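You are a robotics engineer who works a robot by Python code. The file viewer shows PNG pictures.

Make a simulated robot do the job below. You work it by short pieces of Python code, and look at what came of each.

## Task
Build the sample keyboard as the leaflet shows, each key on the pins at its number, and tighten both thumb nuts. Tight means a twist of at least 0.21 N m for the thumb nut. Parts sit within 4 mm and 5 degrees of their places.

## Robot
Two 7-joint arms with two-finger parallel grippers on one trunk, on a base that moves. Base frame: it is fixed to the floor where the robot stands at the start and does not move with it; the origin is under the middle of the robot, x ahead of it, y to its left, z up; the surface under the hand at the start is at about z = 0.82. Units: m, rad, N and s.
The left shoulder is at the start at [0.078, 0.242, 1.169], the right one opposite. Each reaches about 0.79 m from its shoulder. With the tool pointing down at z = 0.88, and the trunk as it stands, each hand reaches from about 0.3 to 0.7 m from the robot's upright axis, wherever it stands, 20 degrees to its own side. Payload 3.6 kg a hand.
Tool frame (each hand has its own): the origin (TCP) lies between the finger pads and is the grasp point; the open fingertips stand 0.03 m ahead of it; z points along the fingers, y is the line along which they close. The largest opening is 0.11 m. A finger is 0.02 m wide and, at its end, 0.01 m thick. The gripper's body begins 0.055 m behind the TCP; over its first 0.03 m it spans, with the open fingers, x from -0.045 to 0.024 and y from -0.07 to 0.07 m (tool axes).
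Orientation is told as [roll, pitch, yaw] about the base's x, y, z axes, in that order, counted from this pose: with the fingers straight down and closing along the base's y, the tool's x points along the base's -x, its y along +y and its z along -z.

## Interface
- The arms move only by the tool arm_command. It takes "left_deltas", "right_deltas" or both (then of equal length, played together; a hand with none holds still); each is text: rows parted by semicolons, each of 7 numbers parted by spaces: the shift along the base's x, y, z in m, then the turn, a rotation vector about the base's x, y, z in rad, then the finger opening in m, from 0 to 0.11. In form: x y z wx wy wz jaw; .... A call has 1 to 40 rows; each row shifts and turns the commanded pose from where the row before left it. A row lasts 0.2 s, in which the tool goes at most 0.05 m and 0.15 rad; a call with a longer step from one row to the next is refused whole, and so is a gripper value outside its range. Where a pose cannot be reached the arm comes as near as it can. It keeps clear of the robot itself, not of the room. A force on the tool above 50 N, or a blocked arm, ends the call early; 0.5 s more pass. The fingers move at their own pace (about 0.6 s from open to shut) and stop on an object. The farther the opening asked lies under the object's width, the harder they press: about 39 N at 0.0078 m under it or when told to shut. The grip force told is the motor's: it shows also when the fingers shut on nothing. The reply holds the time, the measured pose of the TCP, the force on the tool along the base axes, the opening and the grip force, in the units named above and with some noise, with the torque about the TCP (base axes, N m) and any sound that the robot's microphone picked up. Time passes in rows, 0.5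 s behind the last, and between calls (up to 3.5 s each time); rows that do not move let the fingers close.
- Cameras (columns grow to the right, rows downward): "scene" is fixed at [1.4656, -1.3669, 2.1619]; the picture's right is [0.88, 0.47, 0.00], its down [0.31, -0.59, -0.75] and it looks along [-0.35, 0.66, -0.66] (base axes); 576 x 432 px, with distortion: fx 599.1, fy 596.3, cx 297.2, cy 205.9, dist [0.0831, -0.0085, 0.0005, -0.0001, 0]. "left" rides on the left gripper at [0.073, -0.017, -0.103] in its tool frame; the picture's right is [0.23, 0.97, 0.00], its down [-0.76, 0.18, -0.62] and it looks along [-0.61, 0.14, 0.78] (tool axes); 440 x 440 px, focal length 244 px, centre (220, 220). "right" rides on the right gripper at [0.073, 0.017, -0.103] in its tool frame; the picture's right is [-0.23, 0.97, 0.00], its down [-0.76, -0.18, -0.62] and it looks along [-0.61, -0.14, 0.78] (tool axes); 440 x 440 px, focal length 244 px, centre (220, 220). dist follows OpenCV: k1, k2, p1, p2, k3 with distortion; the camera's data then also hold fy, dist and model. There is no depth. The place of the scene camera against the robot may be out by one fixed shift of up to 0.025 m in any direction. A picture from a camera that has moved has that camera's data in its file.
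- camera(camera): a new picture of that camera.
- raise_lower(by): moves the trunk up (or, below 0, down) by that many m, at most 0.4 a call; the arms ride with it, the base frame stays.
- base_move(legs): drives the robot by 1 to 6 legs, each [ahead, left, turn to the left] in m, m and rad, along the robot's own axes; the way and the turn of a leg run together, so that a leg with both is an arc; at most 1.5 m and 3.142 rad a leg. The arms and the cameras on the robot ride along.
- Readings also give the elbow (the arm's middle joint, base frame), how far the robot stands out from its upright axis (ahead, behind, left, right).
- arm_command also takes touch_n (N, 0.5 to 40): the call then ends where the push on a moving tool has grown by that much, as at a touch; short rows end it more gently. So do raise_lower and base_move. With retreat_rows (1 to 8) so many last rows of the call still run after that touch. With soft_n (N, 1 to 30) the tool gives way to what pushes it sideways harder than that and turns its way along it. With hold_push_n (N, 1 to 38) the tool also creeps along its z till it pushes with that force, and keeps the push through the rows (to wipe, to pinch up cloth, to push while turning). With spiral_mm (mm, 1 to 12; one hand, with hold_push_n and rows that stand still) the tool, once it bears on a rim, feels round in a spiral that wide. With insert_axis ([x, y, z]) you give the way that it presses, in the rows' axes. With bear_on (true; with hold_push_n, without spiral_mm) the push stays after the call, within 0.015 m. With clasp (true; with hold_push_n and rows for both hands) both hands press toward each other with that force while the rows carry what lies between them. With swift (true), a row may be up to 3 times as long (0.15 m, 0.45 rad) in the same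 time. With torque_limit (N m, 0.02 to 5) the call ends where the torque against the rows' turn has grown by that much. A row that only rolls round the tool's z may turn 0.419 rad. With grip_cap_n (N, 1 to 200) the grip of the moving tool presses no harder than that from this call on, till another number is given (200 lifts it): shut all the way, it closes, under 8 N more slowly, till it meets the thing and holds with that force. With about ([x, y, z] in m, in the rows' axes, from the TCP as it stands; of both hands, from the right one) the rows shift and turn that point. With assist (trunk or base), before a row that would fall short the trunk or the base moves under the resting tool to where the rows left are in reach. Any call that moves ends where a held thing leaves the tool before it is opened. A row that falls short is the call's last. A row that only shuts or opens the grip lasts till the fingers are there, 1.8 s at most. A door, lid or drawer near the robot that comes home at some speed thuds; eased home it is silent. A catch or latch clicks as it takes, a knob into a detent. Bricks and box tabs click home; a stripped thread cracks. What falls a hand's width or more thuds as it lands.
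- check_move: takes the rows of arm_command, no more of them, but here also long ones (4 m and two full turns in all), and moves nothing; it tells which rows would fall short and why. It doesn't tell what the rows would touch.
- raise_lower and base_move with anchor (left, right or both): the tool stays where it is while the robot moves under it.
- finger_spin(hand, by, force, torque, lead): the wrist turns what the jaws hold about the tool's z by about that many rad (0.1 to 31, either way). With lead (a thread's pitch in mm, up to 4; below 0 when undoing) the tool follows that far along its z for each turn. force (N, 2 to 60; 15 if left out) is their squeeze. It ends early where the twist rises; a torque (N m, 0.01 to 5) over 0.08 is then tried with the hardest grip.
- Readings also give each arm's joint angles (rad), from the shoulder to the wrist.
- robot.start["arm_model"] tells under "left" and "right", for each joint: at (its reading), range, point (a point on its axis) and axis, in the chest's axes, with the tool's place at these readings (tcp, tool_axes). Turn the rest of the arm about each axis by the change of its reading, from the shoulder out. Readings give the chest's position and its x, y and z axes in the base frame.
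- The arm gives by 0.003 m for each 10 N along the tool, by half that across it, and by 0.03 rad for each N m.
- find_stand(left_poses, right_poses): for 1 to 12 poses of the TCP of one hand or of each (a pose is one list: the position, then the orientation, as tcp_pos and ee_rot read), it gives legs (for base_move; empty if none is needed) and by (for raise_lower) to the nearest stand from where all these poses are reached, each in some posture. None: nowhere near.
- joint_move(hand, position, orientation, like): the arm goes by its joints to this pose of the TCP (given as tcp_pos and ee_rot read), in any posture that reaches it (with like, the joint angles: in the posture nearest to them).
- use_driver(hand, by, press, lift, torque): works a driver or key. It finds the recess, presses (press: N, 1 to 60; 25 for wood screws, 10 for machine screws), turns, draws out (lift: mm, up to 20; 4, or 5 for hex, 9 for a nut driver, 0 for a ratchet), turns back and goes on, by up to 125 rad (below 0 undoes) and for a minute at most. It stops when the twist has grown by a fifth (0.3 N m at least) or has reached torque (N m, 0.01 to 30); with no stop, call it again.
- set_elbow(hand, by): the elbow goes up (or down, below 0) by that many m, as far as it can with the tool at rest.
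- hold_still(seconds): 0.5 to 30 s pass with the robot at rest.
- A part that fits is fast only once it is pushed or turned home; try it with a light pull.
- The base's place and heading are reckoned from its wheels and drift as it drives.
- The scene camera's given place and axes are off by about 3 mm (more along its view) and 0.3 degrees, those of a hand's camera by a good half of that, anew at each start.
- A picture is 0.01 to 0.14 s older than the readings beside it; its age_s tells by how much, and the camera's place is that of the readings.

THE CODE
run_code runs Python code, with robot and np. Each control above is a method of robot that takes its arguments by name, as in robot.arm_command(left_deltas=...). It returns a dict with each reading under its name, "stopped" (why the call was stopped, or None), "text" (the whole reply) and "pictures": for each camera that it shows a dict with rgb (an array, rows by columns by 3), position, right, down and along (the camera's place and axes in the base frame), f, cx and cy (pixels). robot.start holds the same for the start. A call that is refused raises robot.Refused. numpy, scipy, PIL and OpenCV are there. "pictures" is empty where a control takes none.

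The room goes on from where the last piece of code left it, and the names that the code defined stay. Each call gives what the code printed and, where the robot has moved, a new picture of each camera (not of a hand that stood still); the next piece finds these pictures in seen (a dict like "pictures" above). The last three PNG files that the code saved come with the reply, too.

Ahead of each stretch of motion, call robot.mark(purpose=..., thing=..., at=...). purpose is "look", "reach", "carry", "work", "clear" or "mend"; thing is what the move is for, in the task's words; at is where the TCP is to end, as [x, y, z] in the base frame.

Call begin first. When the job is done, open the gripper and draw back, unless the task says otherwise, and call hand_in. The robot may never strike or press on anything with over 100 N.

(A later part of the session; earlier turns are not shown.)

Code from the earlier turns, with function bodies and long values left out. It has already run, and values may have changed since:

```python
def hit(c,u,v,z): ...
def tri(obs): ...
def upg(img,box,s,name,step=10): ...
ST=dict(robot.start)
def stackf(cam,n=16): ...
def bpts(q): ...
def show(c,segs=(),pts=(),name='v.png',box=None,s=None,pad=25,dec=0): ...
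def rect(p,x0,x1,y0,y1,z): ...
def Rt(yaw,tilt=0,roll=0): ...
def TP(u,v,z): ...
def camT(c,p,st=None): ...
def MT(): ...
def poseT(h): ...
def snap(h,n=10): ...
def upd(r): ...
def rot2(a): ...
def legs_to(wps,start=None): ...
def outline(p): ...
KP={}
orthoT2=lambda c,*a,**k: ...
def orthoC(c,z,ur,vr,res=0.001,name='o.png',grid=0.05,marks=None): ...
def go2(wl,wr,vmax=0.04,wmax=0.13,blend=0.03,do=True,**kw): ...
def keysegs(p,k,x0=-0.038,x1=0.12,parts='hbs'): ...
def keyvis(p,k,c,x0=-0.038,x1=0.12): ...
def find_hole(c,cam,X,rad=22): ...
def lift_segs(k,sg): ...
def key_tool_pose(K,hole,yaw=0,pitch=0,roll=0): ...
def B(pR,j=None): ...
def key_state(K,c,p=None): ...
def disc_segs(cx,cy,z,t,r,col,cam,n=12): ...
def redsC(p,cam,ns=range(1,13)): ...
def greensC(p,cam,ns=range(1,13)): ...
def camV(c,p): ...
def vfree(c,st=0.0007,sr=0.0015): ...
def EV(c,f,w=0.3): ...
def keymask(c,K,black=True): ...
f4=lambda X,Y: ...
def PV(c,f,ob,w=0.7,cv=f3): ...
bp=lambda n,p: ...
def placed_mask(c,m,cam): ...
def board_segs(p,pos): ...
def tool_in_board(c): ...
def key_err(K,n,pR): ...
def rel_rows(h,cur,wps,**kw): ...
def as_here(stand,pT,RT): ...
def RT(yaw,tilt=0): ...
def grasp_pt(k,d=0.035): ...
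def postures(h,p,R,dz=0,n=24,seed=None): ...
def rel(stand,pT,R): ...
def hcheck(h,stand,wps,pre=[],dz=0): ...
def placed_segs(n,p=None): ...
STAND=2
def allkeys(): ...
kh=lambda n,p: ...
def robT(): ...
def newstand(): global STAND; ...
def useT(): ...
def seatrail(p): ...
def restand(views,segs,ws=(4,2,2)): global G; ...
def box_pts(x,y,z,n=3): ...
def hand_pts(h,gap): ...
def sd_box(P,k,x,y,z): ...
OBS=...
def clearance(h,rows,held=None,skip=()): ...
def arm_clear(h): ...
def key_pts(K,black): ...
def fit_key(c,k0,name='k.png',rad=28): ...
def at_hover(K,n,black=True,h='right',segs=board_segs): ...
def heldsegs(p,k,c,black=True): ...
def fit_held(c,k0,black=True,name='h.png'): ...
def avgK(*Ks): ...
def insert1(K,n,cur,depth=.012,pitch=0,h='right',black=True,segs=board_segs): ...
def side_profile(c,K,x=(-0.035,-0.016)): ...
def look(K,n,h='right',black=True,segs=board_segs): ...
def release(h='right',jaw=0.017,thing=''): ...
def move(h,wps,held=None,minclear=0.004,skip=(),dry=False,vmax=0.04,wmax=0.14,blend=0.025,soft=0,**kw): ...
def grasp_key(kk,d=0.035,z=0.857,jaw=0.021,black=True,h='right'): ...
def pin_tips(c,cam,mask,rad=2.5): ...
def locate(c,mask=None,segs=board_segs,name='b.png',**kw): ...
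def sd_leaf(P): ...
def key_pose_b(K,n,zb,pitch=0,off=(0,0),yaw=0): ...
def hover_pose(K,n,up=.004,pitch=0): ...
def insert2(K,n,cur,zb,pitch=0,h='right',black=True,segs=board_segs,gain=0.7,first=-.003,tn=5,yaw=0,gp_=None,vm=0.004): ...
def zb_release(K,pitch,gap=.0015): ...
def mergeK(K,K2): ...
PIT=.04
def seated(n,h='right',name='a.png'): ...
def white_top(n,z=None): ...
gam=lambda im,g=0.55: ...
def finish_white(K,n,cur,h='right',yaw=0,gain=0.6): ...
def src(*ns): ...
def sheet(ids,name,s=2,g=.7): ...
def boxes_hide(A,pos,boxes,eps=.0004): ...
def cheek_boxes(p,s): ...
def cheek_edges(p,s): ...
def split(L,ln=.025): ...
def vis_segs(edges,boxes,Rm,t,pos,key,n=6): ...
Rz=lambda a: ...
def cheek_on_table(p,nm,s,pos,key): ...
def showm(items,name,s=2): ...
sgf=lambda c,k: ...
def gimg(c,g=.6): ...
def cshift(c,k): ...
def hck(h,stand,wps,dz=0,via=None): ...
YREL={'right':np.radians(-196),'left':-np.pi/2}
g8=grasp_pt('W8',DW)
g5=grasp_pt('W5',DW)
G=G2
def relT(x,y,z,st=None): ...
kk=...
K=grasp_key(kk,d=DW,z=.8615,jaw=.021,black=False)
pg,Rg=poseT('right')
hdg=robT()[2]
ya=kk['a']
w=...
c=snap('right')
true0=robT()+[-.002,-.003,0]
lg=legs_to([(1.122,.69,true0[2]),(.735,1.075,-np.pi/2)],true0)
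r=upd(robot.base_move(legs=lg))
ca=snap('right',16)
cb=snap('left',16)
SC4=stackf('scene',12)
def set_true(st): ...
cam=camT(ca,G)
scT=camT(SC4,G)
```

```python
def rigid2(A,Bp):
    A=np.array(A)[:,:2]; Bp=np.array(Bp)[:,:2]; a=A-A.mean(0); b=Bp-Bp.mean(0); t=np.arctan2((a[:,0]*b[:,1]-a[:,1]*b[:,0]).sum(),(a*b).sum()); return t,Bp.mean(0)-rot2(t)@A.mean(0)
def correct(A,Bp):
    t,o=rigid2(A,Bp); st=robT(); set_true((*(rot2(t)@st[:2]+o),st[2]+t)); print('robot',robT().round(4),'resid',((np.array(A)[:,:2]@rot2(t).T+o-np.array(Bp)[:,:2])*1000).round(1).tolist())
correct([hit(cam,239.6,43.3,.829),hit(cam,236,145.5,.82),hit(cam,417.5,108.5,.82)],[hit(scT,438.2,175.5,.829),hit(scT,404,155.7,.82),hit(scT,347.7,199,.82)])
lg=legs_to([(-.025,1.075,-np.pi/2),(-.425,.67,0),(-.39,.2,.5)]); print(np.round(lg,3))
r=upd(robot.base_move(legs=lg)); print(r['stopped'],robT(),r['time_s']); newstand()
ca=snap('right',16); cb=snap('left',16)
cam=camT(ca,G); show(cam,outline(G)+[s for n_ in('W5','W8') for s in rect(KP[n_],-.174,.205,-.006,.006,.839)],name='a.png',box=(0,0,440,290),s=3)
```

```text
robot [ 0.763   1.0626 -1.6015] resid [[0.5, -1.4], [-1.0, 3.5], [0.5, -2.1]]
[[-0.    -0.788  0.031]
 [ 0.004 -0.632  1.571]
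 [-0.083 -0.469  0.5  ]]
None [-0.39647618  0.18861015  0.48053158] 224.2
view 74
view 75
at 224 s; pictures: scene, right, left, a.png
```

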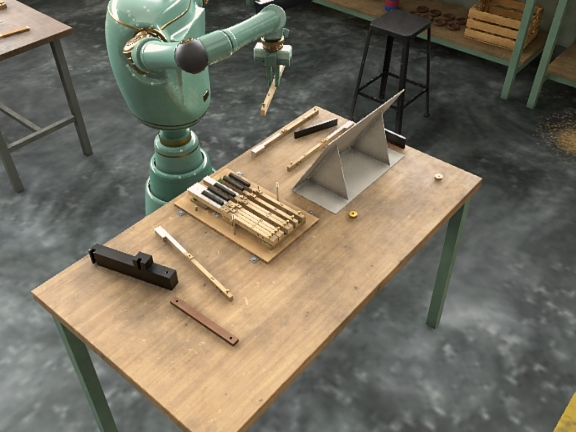

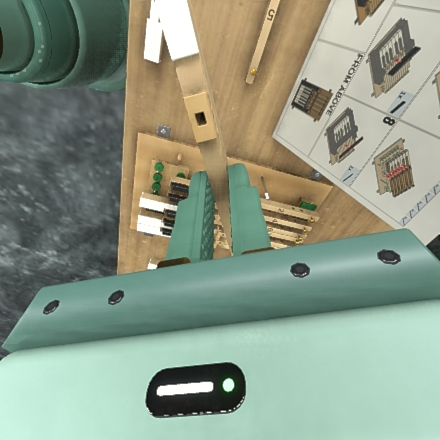

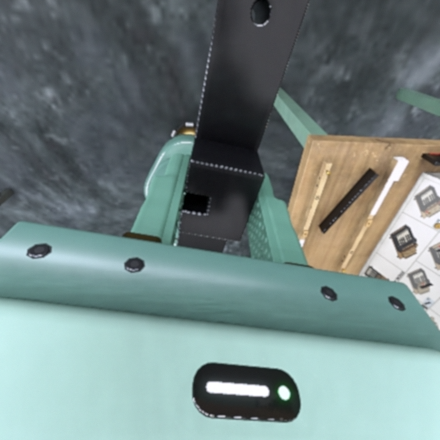

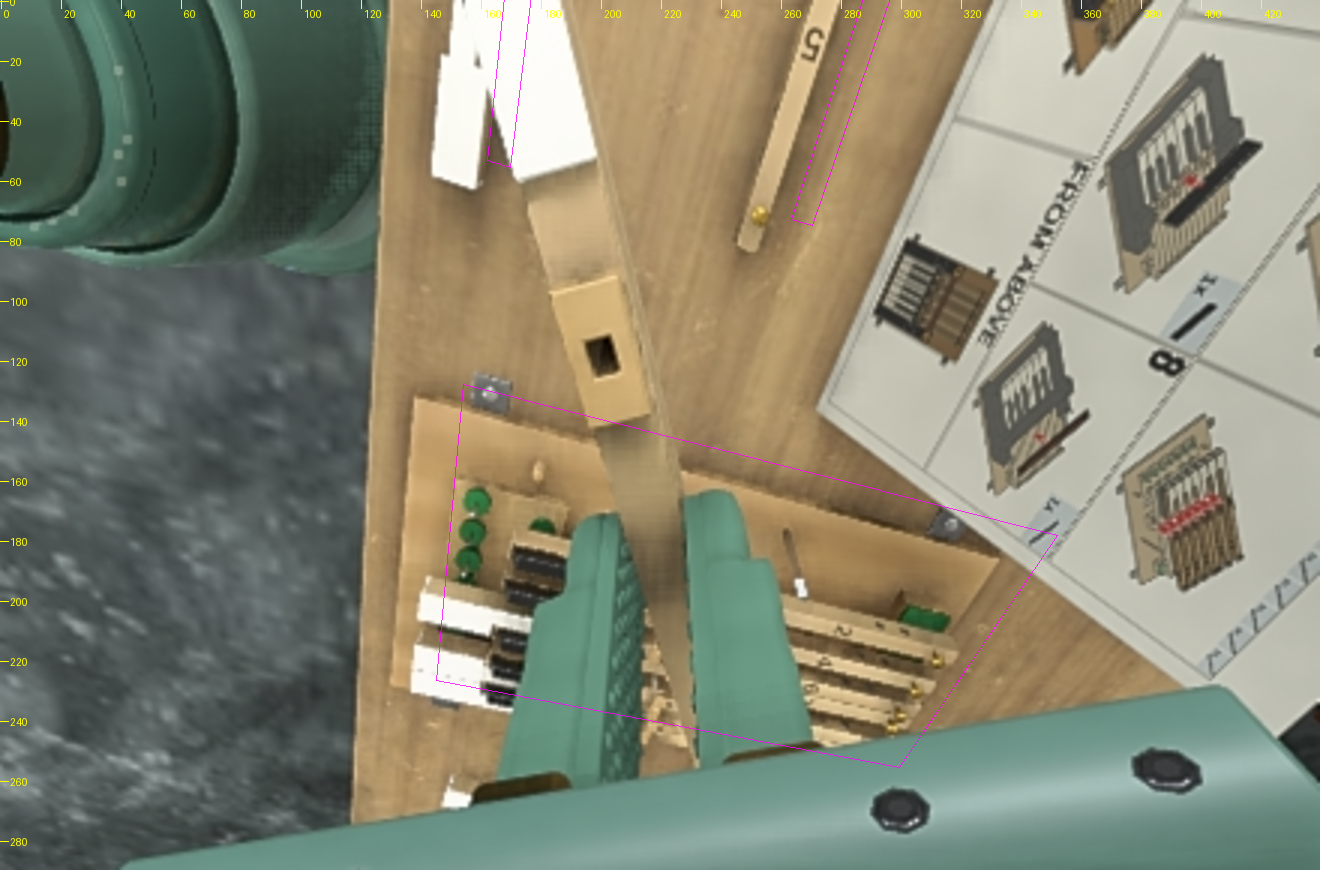

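```python
bp=bpts(G); q3=lambda x,y:(x/3-.5,y/3-.5)
obs={'cFL':(415,398),'cRL':(1001,560),'kFL':(490,393),'kRL':(951,524),'cFR':(391,686)}
correct([hit(cam,*q3(*v),bp[n][2]) for n,v in obs.items()],[bp[n] for n in obs])
ca['mask']=keymask(ca,K,False)
restand([ca],lambda p,pos:outline(p),ws=(3,2,2))
cam=camT(ca,G); show(cam,outline(G)+[s for n_ in('W5','W8') for s in rect(KP[n_],-.174,.205,-.006,.006,.839)],name='a.png',box=(0,0,440,290),s=3)
cam2=camT(cb,G); show({**cam2,'rgb':gam(cb['flt'],.8)},[s for n_ in('W5','W8') for s in rect(KP[n_],-.174,.205,-.006,.006,.839)],name='b.png',box=(270,110,440,290),s=7)
for st in [(-.27,.2,.5),(-.29,.19,.5),(-.28,.17,.45),(-.30,.17,.55),(-.26,.17,.4)]:
    print(st)
    print('  3,8:',hck('right',st,[((.241,.047,.98),0,0),((.241,.047,.90),0,0),((.241,.047,.98),0,0),((g8[0],g8[1],.97),1.558+.15,0),((g8[0],g8[1],.85),1.558+.15,0)]))
    print('  5:',hck('right',st,[((g5[0],g5[1],.85),-1.574,0),((g5[0],g5[1],.97),-1.574,0),((.241,0,.98),0,0),((.241,-.022,.90),0,0)]))
```

```text
robot [-0.3699  0.1935  0.51  ] resid [[0.1, -0.6], [1.2, -0.4], [-0.9, 0.8], [0.1, 0.6], [-0.4, -0.4]]
ox6 375.45±0.34, oy6 -30.02±0.66, th6 -329.71±2.53
  n/med: [(97, 0.09)]
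robot [-0.3696  0.1914  0.5127]
(-0.27, 0.2, 0.5)
  3,8: 11 rows: row 10, 11 (row 10: joint 7 at its end (1 is at the shoulder); short by 0.009 m and 0.035 rad; another posture of the arm reaches the last pose; with 
  5: ok
(-0.29, 0.19, 0.5)
  3,8: 11 rows: row 10, 11 (row 10: joint 7 at its end (1 is at the shoulder); short by 0.032 m and 0.122 rad; another posture of the arm reaches the last pose; with 
  5: ok
(-0.28, 0.17, 0.45)
  3,8: 11 rows: row 10, 11 (row 10: joint 7 at its end (1 is at the shoulder); short by 0.05 m and 0.175 rad; another posture of the arm reaches the last pose; with a
  5: ok
(-0.3, 0.17, 0.55)
  3,8: 11 rows: row 10, 11 (row 10: joint 7 at its end (1 is at the shoulder); short by 0.04 m and 0.14 rad; another posture of the arm reaches the last pose; with as
  5: ok
(-0.26, 0.17, 0.4)
  3,8: 11 rows: row 10, 11 (row 10: joint 7 at its end (1 is at the shoulder); short by 0.048 m and 0.175 rad; another posture of the arm reaches the last pose; with 
  5: ok
at 224 s; pictures: scene, a.png, b.png
```

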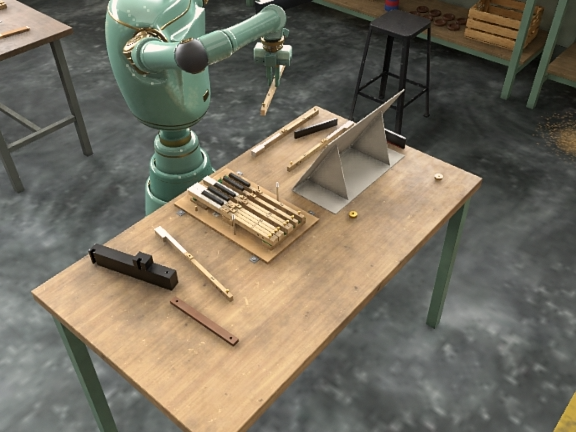

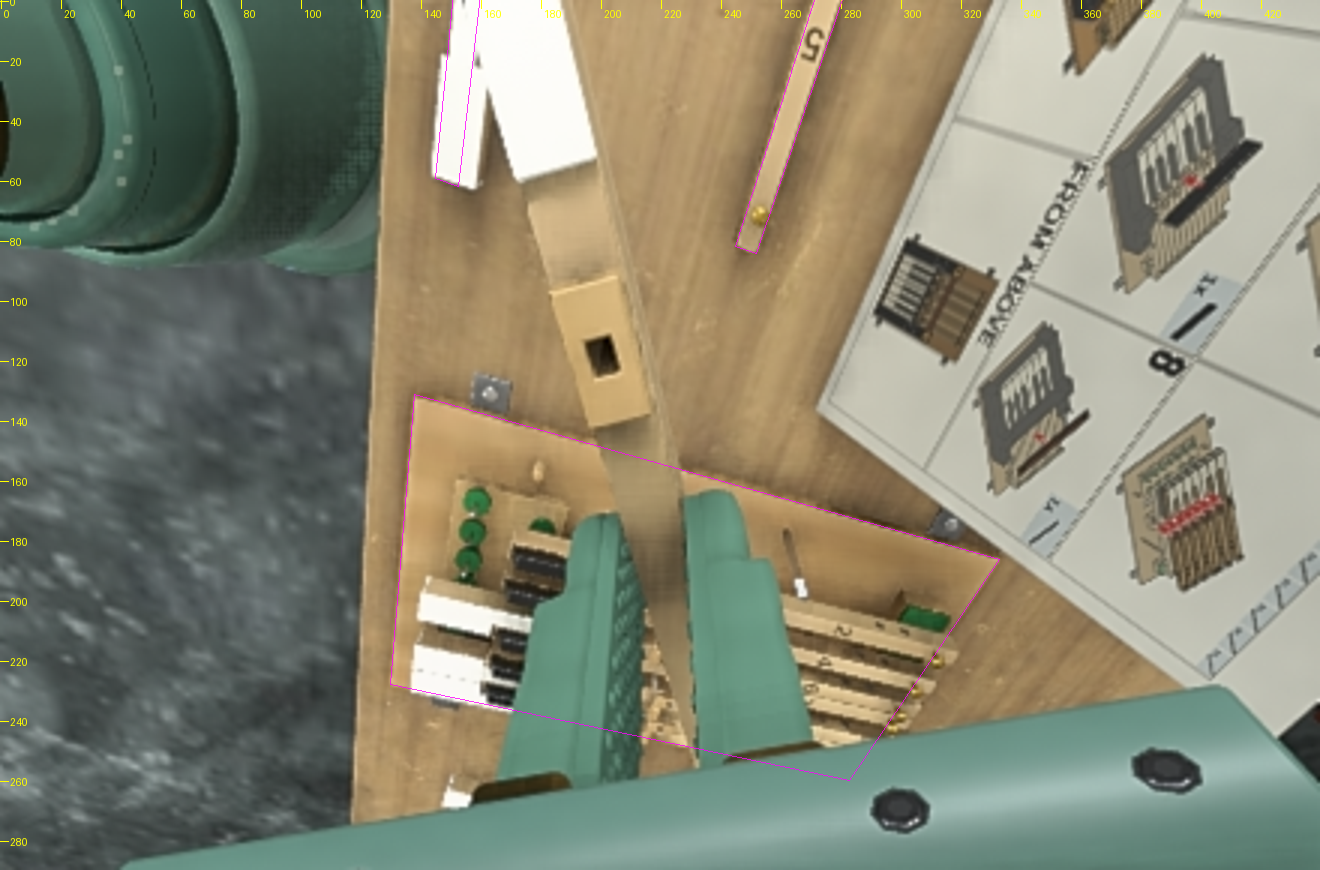

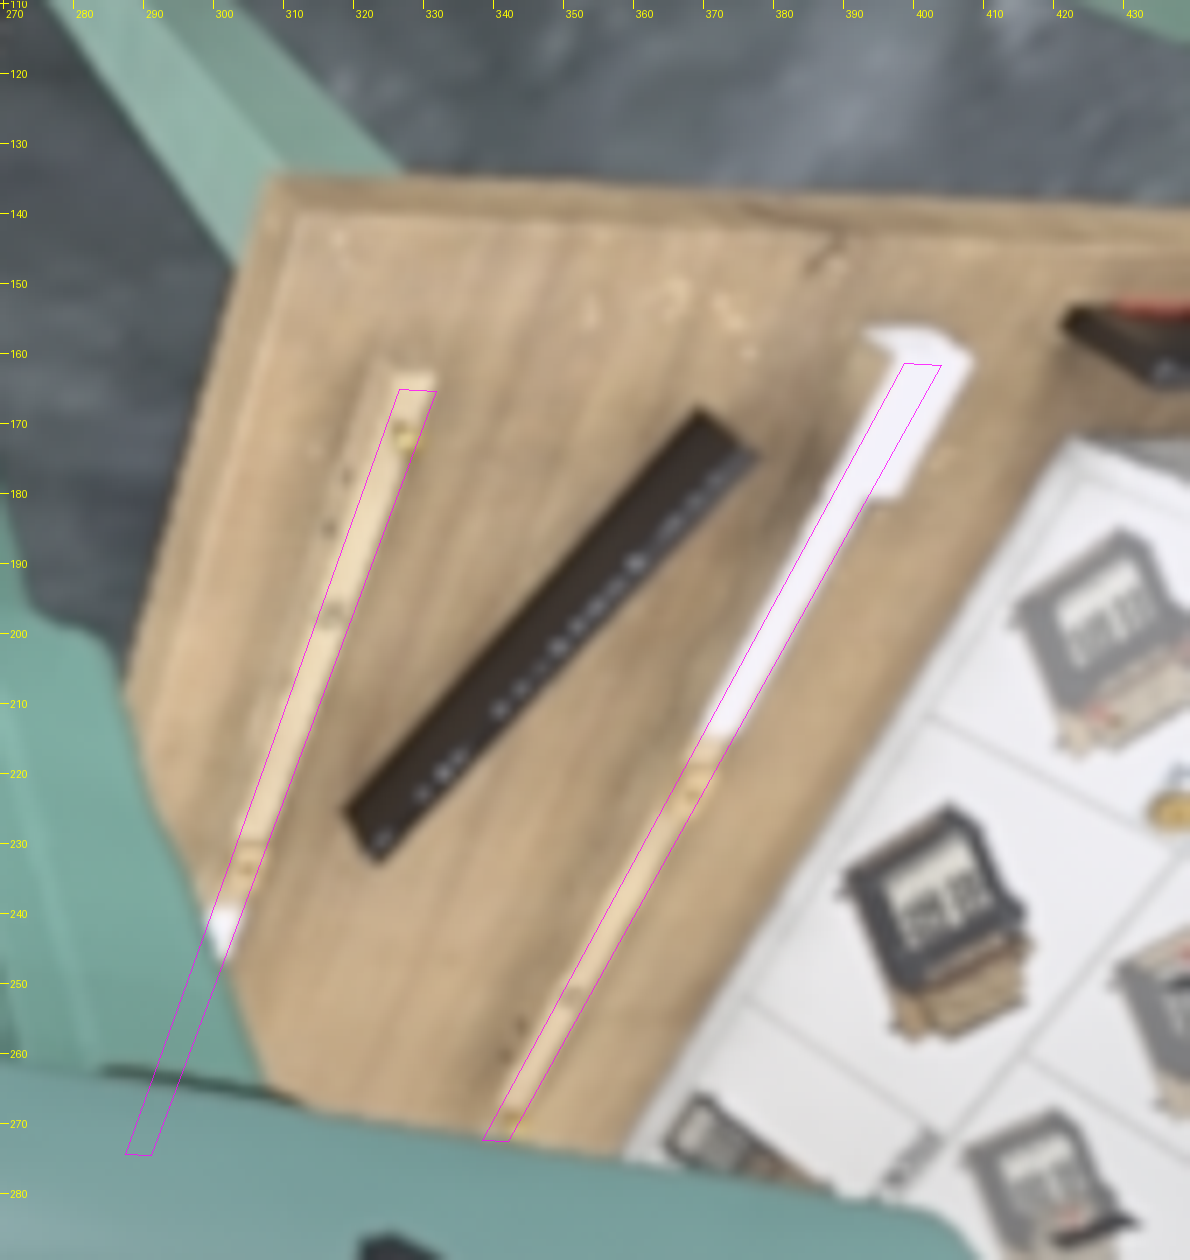

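```python
for st in [(-.26,.23,.55),(-.25,.25,.55),(-.26,.22,.62)]:
    print(st,hck('right',st,[((.241,.047,.98),0,0),((.241,.047,.90),0,0),((.241,.047,.98),0,0),((g8[0],g8[1],.97),1.558+.22,0),((g8[0],g8[1],.85),1.558+.22,0)]),hck('right',st,[((g5[0],g5[1],.85),-1.574,0),((g5[0],g5[1],.97),-1.574,0),((.241,0,.98),0,0),((.241,-.022,.90),0,0)]))
for nm,a_,b_ in(('near top',(322,230.5),(294.2,131.5)),('far top',(376,173),(336.5,118.7))):
    print(nm,tri([(cam2,*a_),(scT,*b_)]))
print(hit(cam2,317.5,225,.819),hit(cam2,368.5,167.5,.819),hit(scT,295,138,.819),hit(scT,336.5,124.5,.819))
print('fall',hit(cam2,420.5,156,.819),hit(cam2,422.5,152.7,.819),hit(scT,402.5,148.3,.819),hit(scT,386.5,141.3,.819))
sheet([0,1],'a.png',g=.8); sheet([2,3],'b.png',g=.8); sheet([6,18],'c.png',g=.8)
```

```text
(-0.26, 0.23, 0.55) ok ok
(-0.25, 0.25, 0.55) ok ok
(-0.26, 0.22, 0.62) ok ok
near top (array([0.05302753, 0.43768999, 0.84478151]), [array([-0.2,  0.1]), array([0.2, 0. ])])
far top (array([0.12310836, 0.61175053, 0.84403377]), [array([-0.1,  0.1]), array([ 0., -0.])])
[0.05043795 0.43572966 0.819     ] [0.11812382 0.61272256 0.819     ] [0.05878148 0.43434873 0.819     ] [0.12576335 0.60961963 0.819     ]
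fall [0.22423151 0.64536417 0.819     ] [0.22433966 0.65320086 0.819     ] [0.41216842 0.63928859 0.819     ] [0.34106285 0.63921836 0.819     ]
at 224 s; pictures: scene, a.png, b.png, c.png
```

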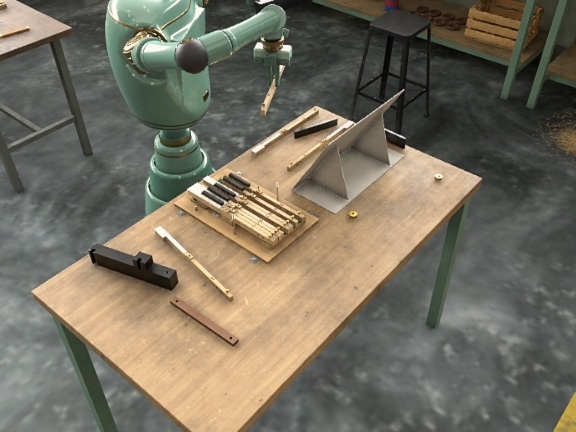

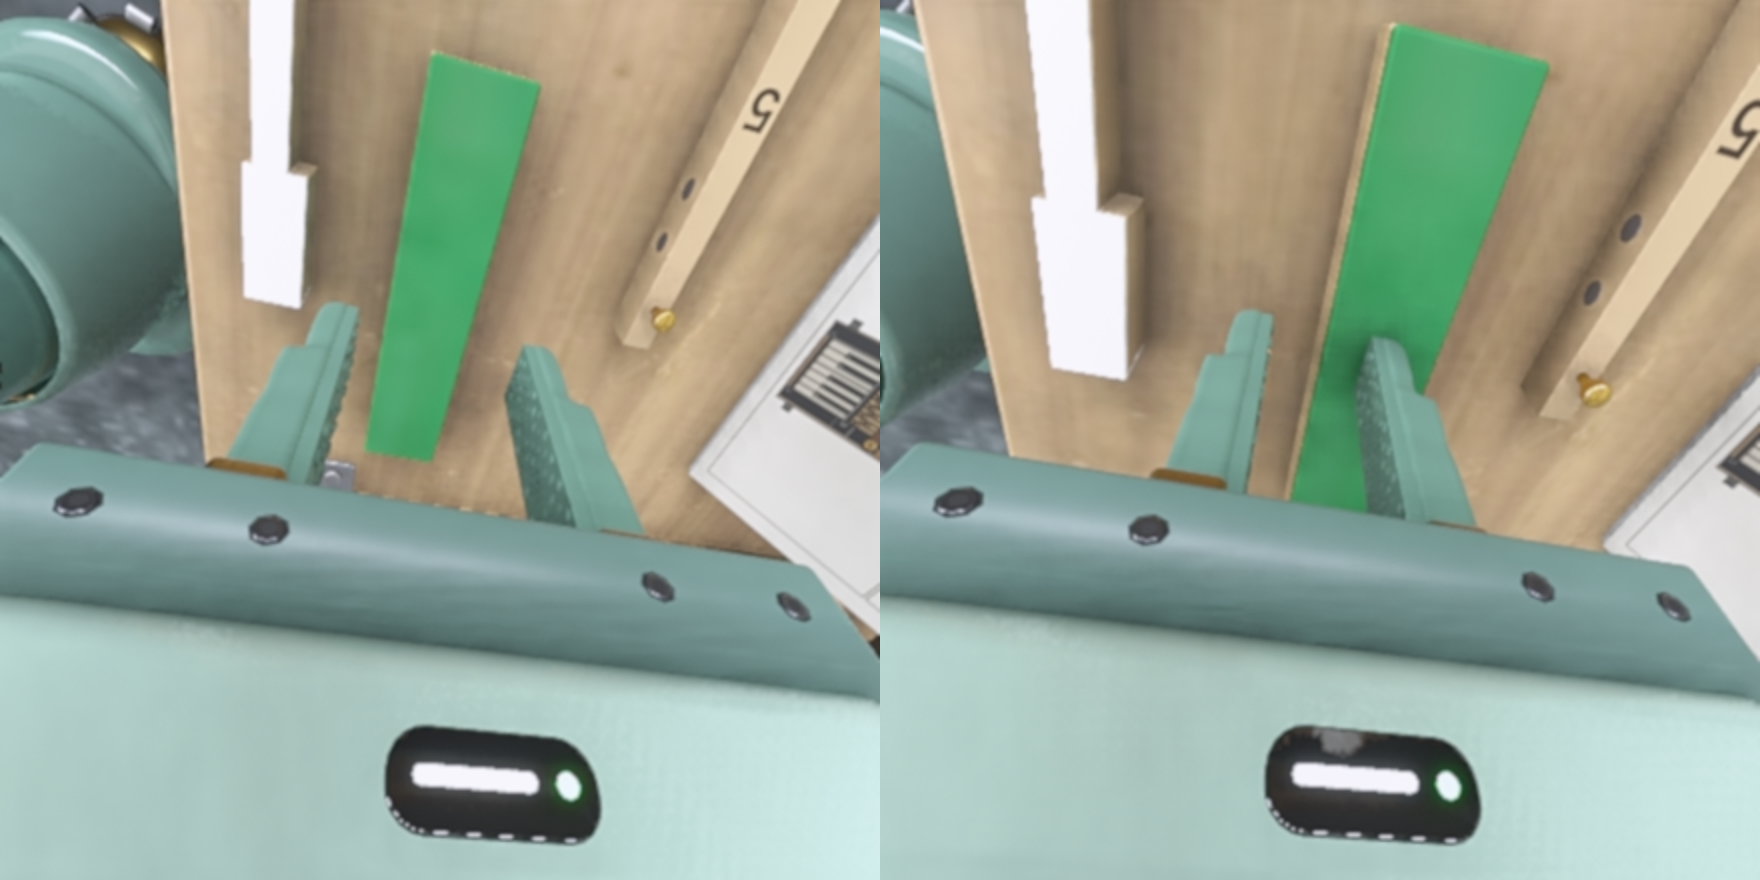

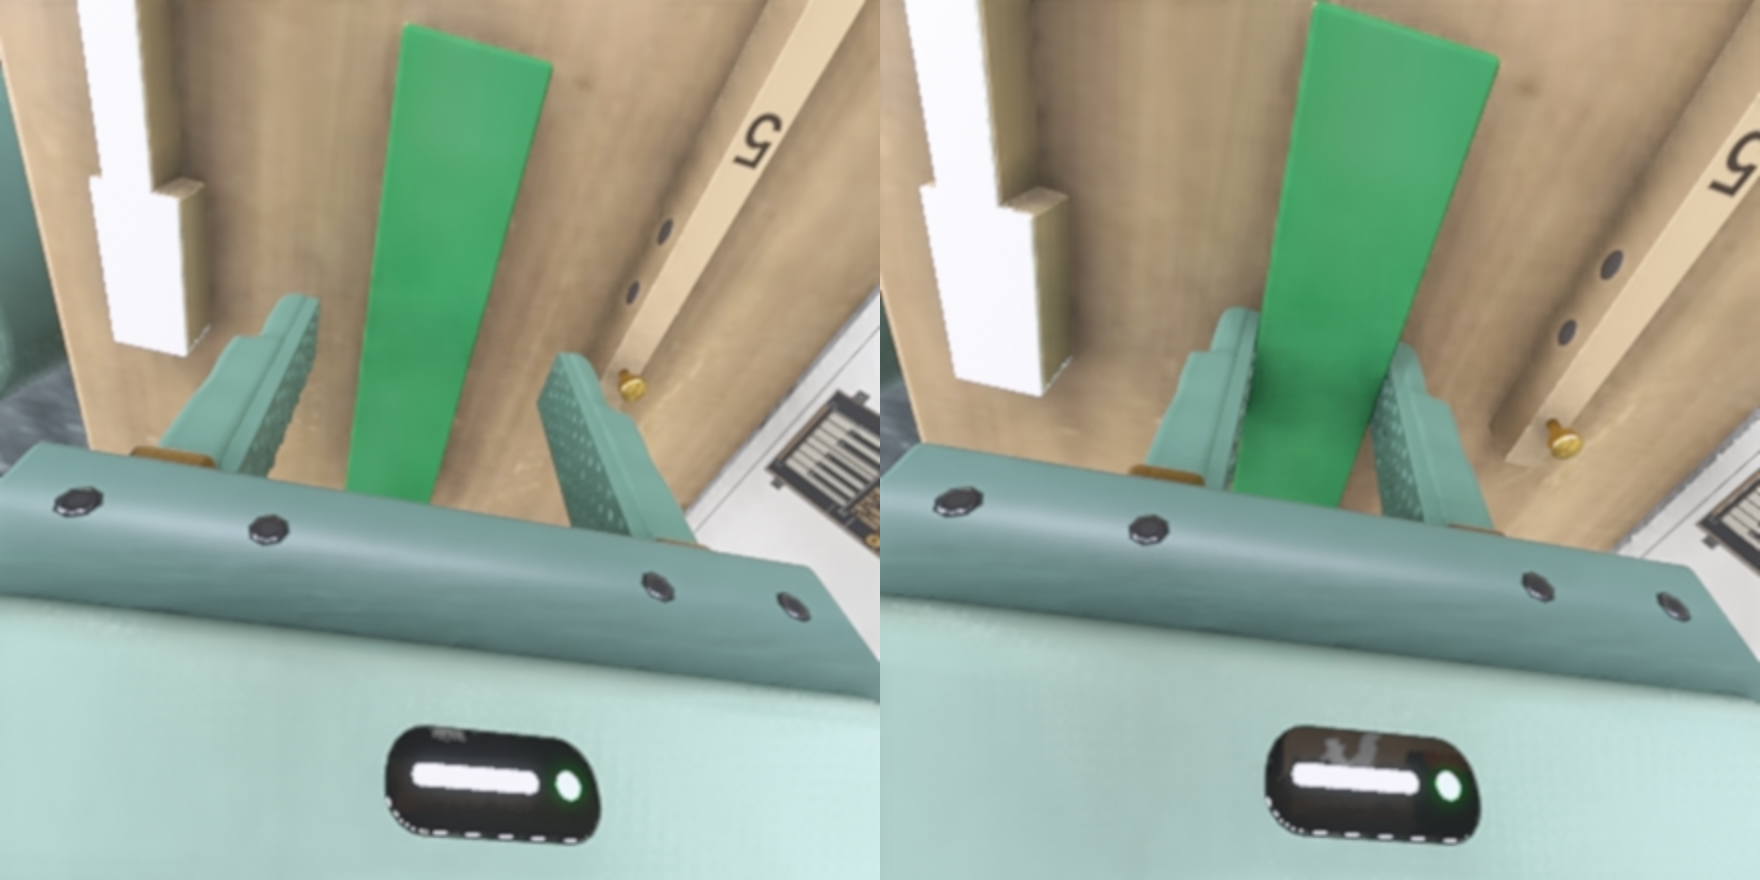

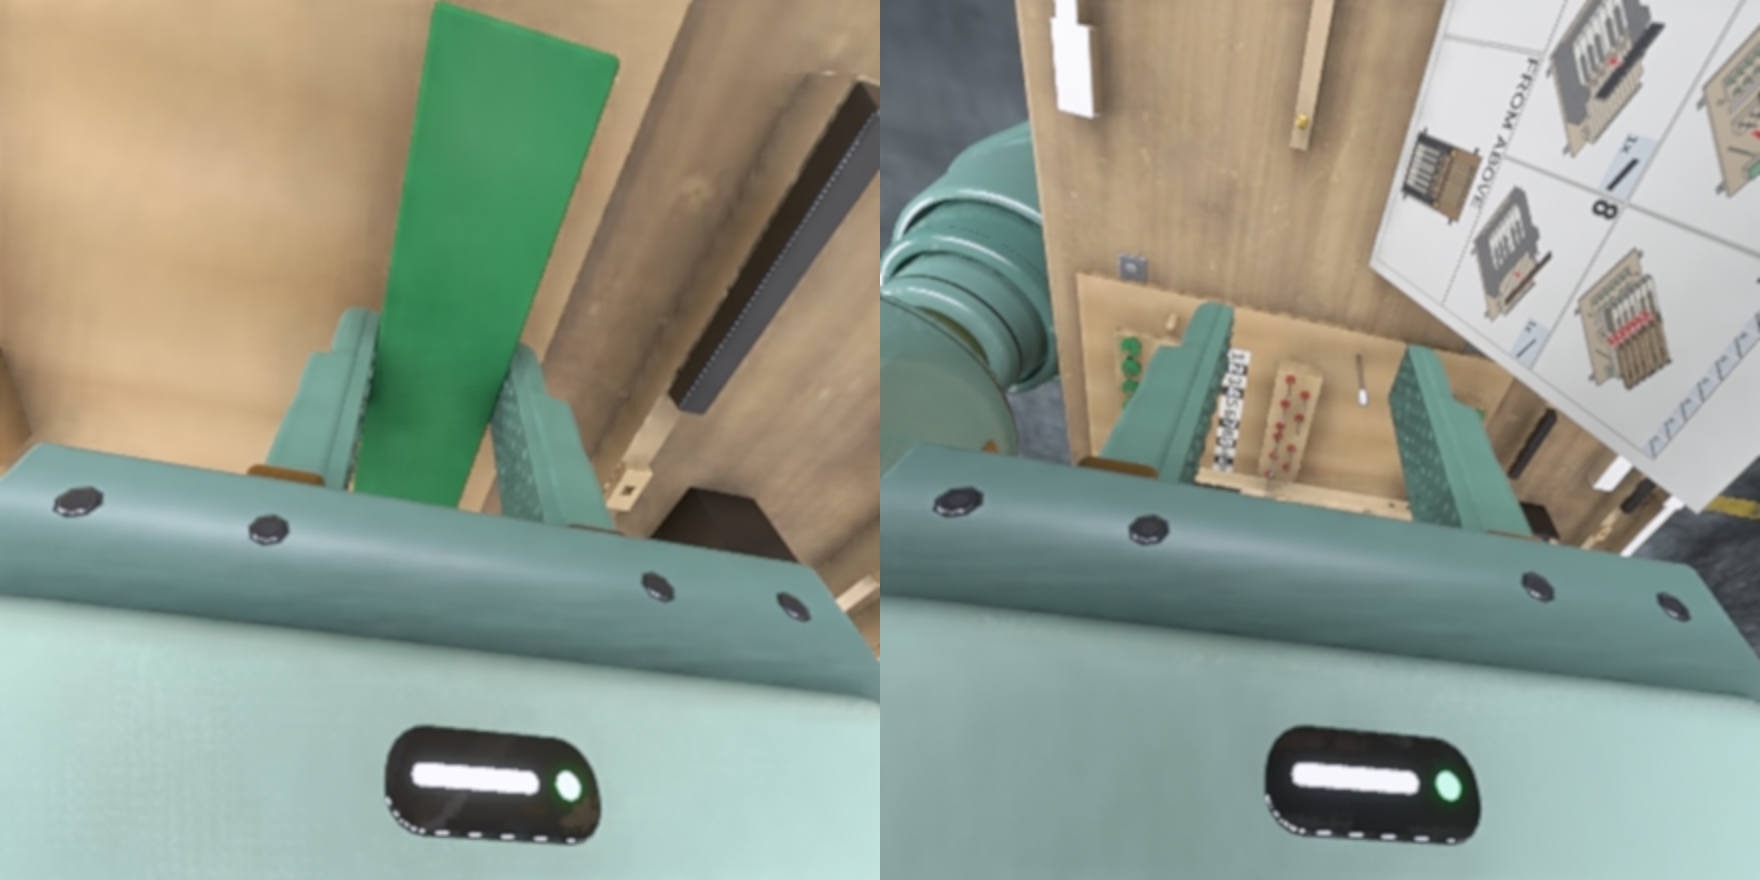

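```python
OBS['slip']=(dict(u=.088,v=.5247,a=np.arctan2(.174,.070)),(-.096,.096),(-.006,.006),(.82,.846))
OBS['fall']=(dict(u=.318,v=.645,a=0),(-.096,.096),(-.007,.007),(.82,.862))
lg=legs_to([(-.26,.23,.55)]); r=upd(robot.base_move(legs=lg)); print(r['stopped'],robT()); newstand()
ca=snap('right'); ca['mask']=keymask(ca,K,False); restand([ca],lambda p,pos:outline(p),ws=(5,3,2))
show(camT(ca,G),outline(G),name='a.png',box=(0,0,440,290),s=2)
K2=fit_held(ca,K,False,name='h.png')
n=3; hv=hover_pose(K,n,up=.008,pitch=PIT)
move('right',[(TP(hv[0][0]-.02,hv[0][1]+.05,1.08),Rt(-.3),0),(TP(*hv[0][:2],.975),B(hv)[1],0),B(hv,0)],held=key_pts(K,False),soft=.012,blend=.02,dry=True,skip=('pins','keys'))
```

```text
None [-0.2556197   0.22825158  0.5477117 ]
view 76
ox7 376.20±0.38, oy7 -30.23±0.82, th7 -333.40±5.50
  n/med: [(63, 0.1)]
robot [-0.2572  0.2273  0.5514]
h_x 41.99±0.11, h_y -0.39±0.08, h_z 19.67±0.36, h_a 3.44±2.16, h_e 0.08±0.11
  n/med: [(121, 0.27)]
14 rows: every row is in reach
clear(mm,row): {'hand-studL': (32, 14), 'held-studL': (46, 11)}
NOT MOVED
at 226 s; pictures: scene, right, left, a.png, h.png
```

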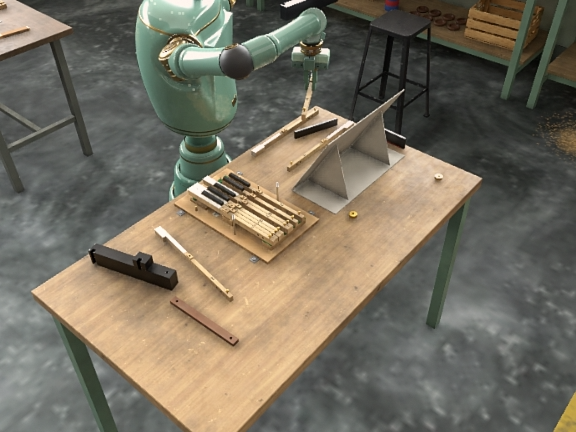

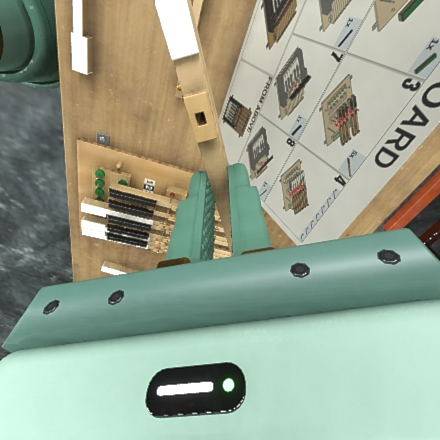

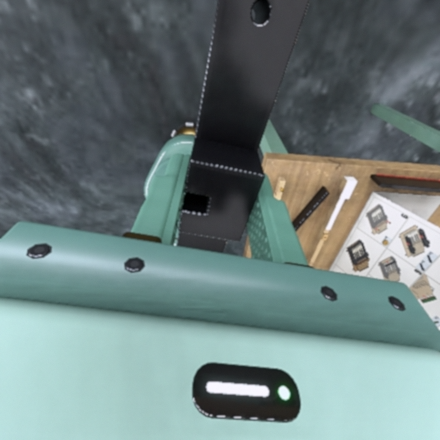

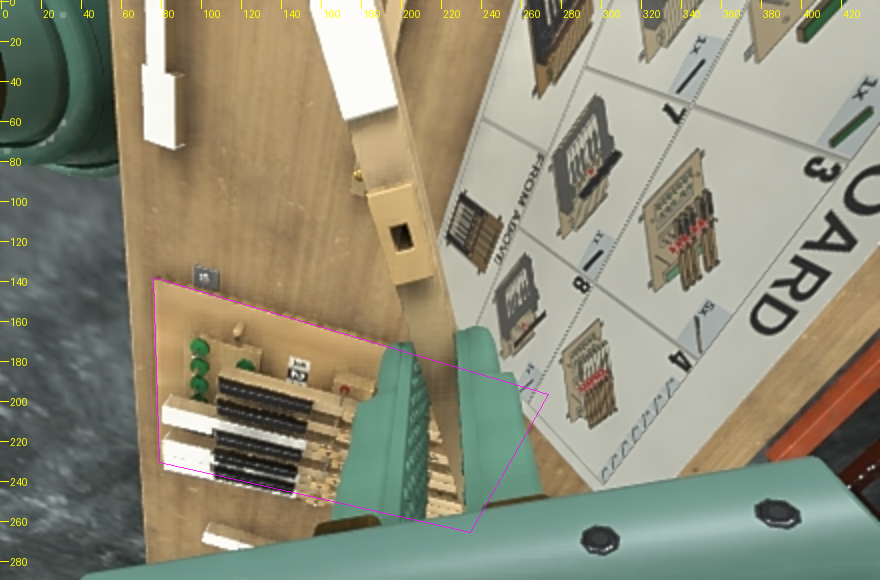

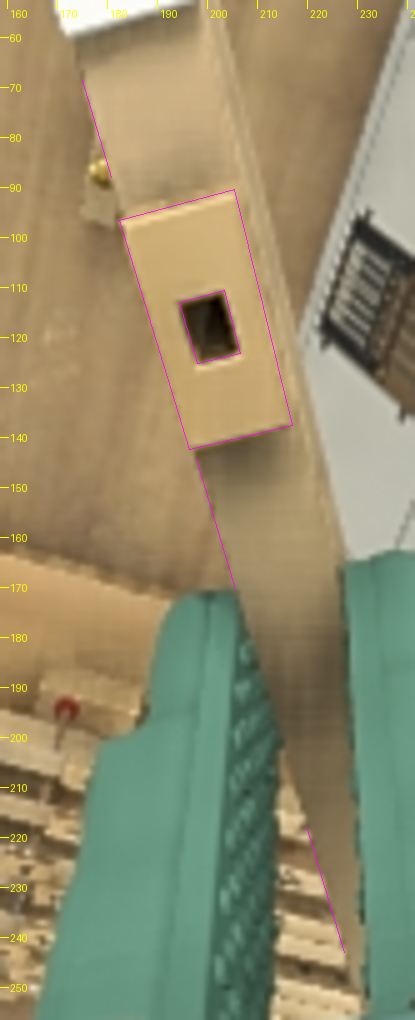

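```python
hv=hover_pose(K,n,up=.012,pitch=PIT)
r=move('right',[(TP(hv[0][0]-.02,hv[0][1]+.05,1.08),Rt(-.3),0),(TP(*hv[0][:2],.985),B(hv)[1],0),B(hv,0)],held=key_pts(K,False),soft=.012,blend=.02,skip=('pins','keys'))
YREL['right']=-robT()[2]
cur,K2=at_hover(K,n,False)
```

```text
14 rows: every row is in reach
clear(mm,row): {'hand-studL': (35, 14), 'held-studL': (46, 11)}
right t 229.4 pos [0.6193, -0.0661, 0.9439] rot [-0.001, -0.036, -0.333] F [0.0, -0.2, -0.5] T [-0.05, -0.03, 0.02] gap 0.0112 grip 39.1 stopped: None
    right joints allow a turn about the tool's z of: [5.236, -0.524] | stops so far: 1, the hardest at 63 N
elbow [ 0.11 -0.19  1.24] arm axis to leaflet 0.216 q [1.874, 1.522, -2.201, 2.129, -2.239, 1.419, -2.34]
right T pos [241.5  45.8 944. ] rpy [ -1.8 -35.1  -3. ]
view 77
h_x 41.82±0.11, h_y -0.53±0.09, h_z 19.87±0.37, h_a -3.29±2.12, h_e -0.33±0.12
  n/med: [(118, 0.51)]
tips [1, 2, 5, 6, 7, 8, 9, 10, 11, 12]
V77tx -0.39±0.31, V77ty 2.27±0.30, V77tz -0.14±0.24, V77rx 0.03±1.34, V77ry 0.16±1.76, V77rz -0.48±1.12
  n/med: [(79, 0.11), (20, 0.09)]
slot bottom off pin [1.29 0.58] z 898.2 | front off [1.38 1.06] z 892.8 | rpy [ -1.7 -35.8  -3.2]
at 229 s; pictures: scene, right, h.png, b.png
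```

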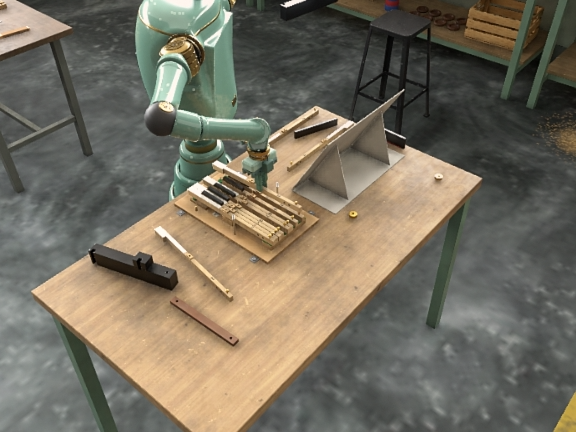

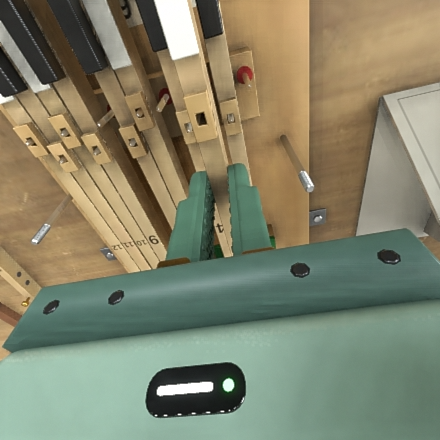

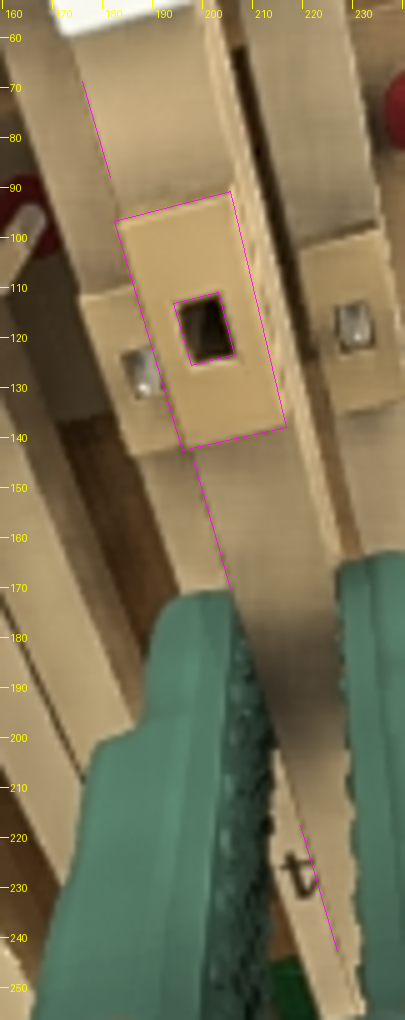

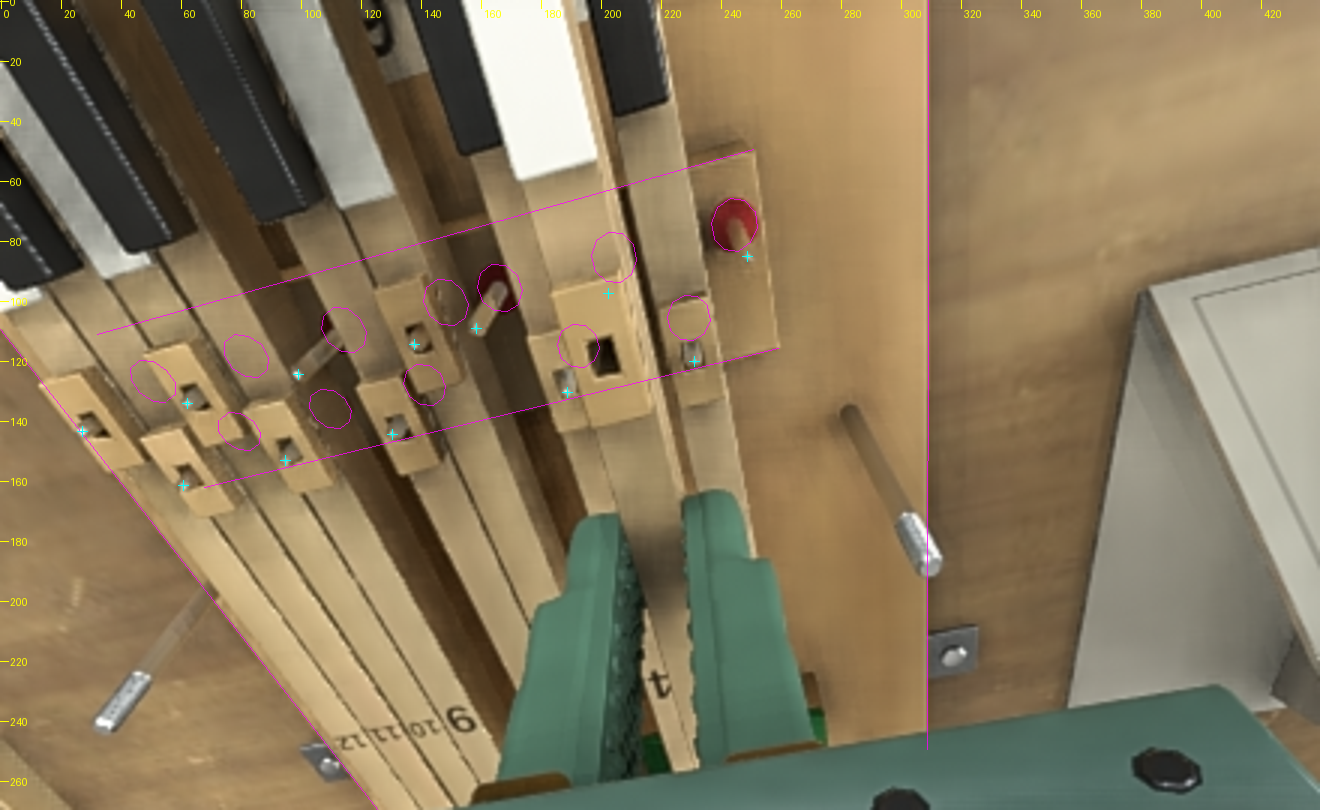

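```python
K=mergeK(K,K2); print(K)
r,cur=insert2(K,n,cur,.8878,PIT,black=False,gain=.6,gp_=.8,first=-.003,tn=4)
```

```text
{'x': 0.04188065002013621, 'y': -0.0005410294946149721, 'z': 0.019712261932453765, 'r': 0.0, 'p': -0.0008900952712458388, 'a': 0.0018415313610074778, 'e': -0.00021870763054947698}
right t 230.4 pos [0.6175, -0.0656, 0.9346] rot [0.003, -0.043, -0.333] F [-0.1, -0.4, -0.7] T [0.0, -0.01, 0.01] gap 0.0112 grip 39.0 stopped: None
    right joints allow a turn about the tool's z of: [5.236, -0.698] | stops so far: 1, the hardest at 63 N
view 78
tips [1, 2, 4, 5, 6, 7, 8, 9, 10, 11, 12]
V78tx 0.80±0.30, V78ty 1.94±0.32, V78tz 0.48±0.23, V78rx -0.06±1.50, V78ry 0.41±1.83, V78rz -0.23±1.14
  n/med: [(61, 0.14), (22, 0.13)]
slot bottom off pin [ 0.41 -0.06] z 887.5 | front off [0.54 0.23] z 881.2 | rpy [  3.9 -41.8  -1.9]
force in frame axes [ 0.  -0.4 -0.7] torque [ 0.   -0.01  0.01] fingertip z 903.3
at 230 s; pictures: scene, right, b.png, h.png
```

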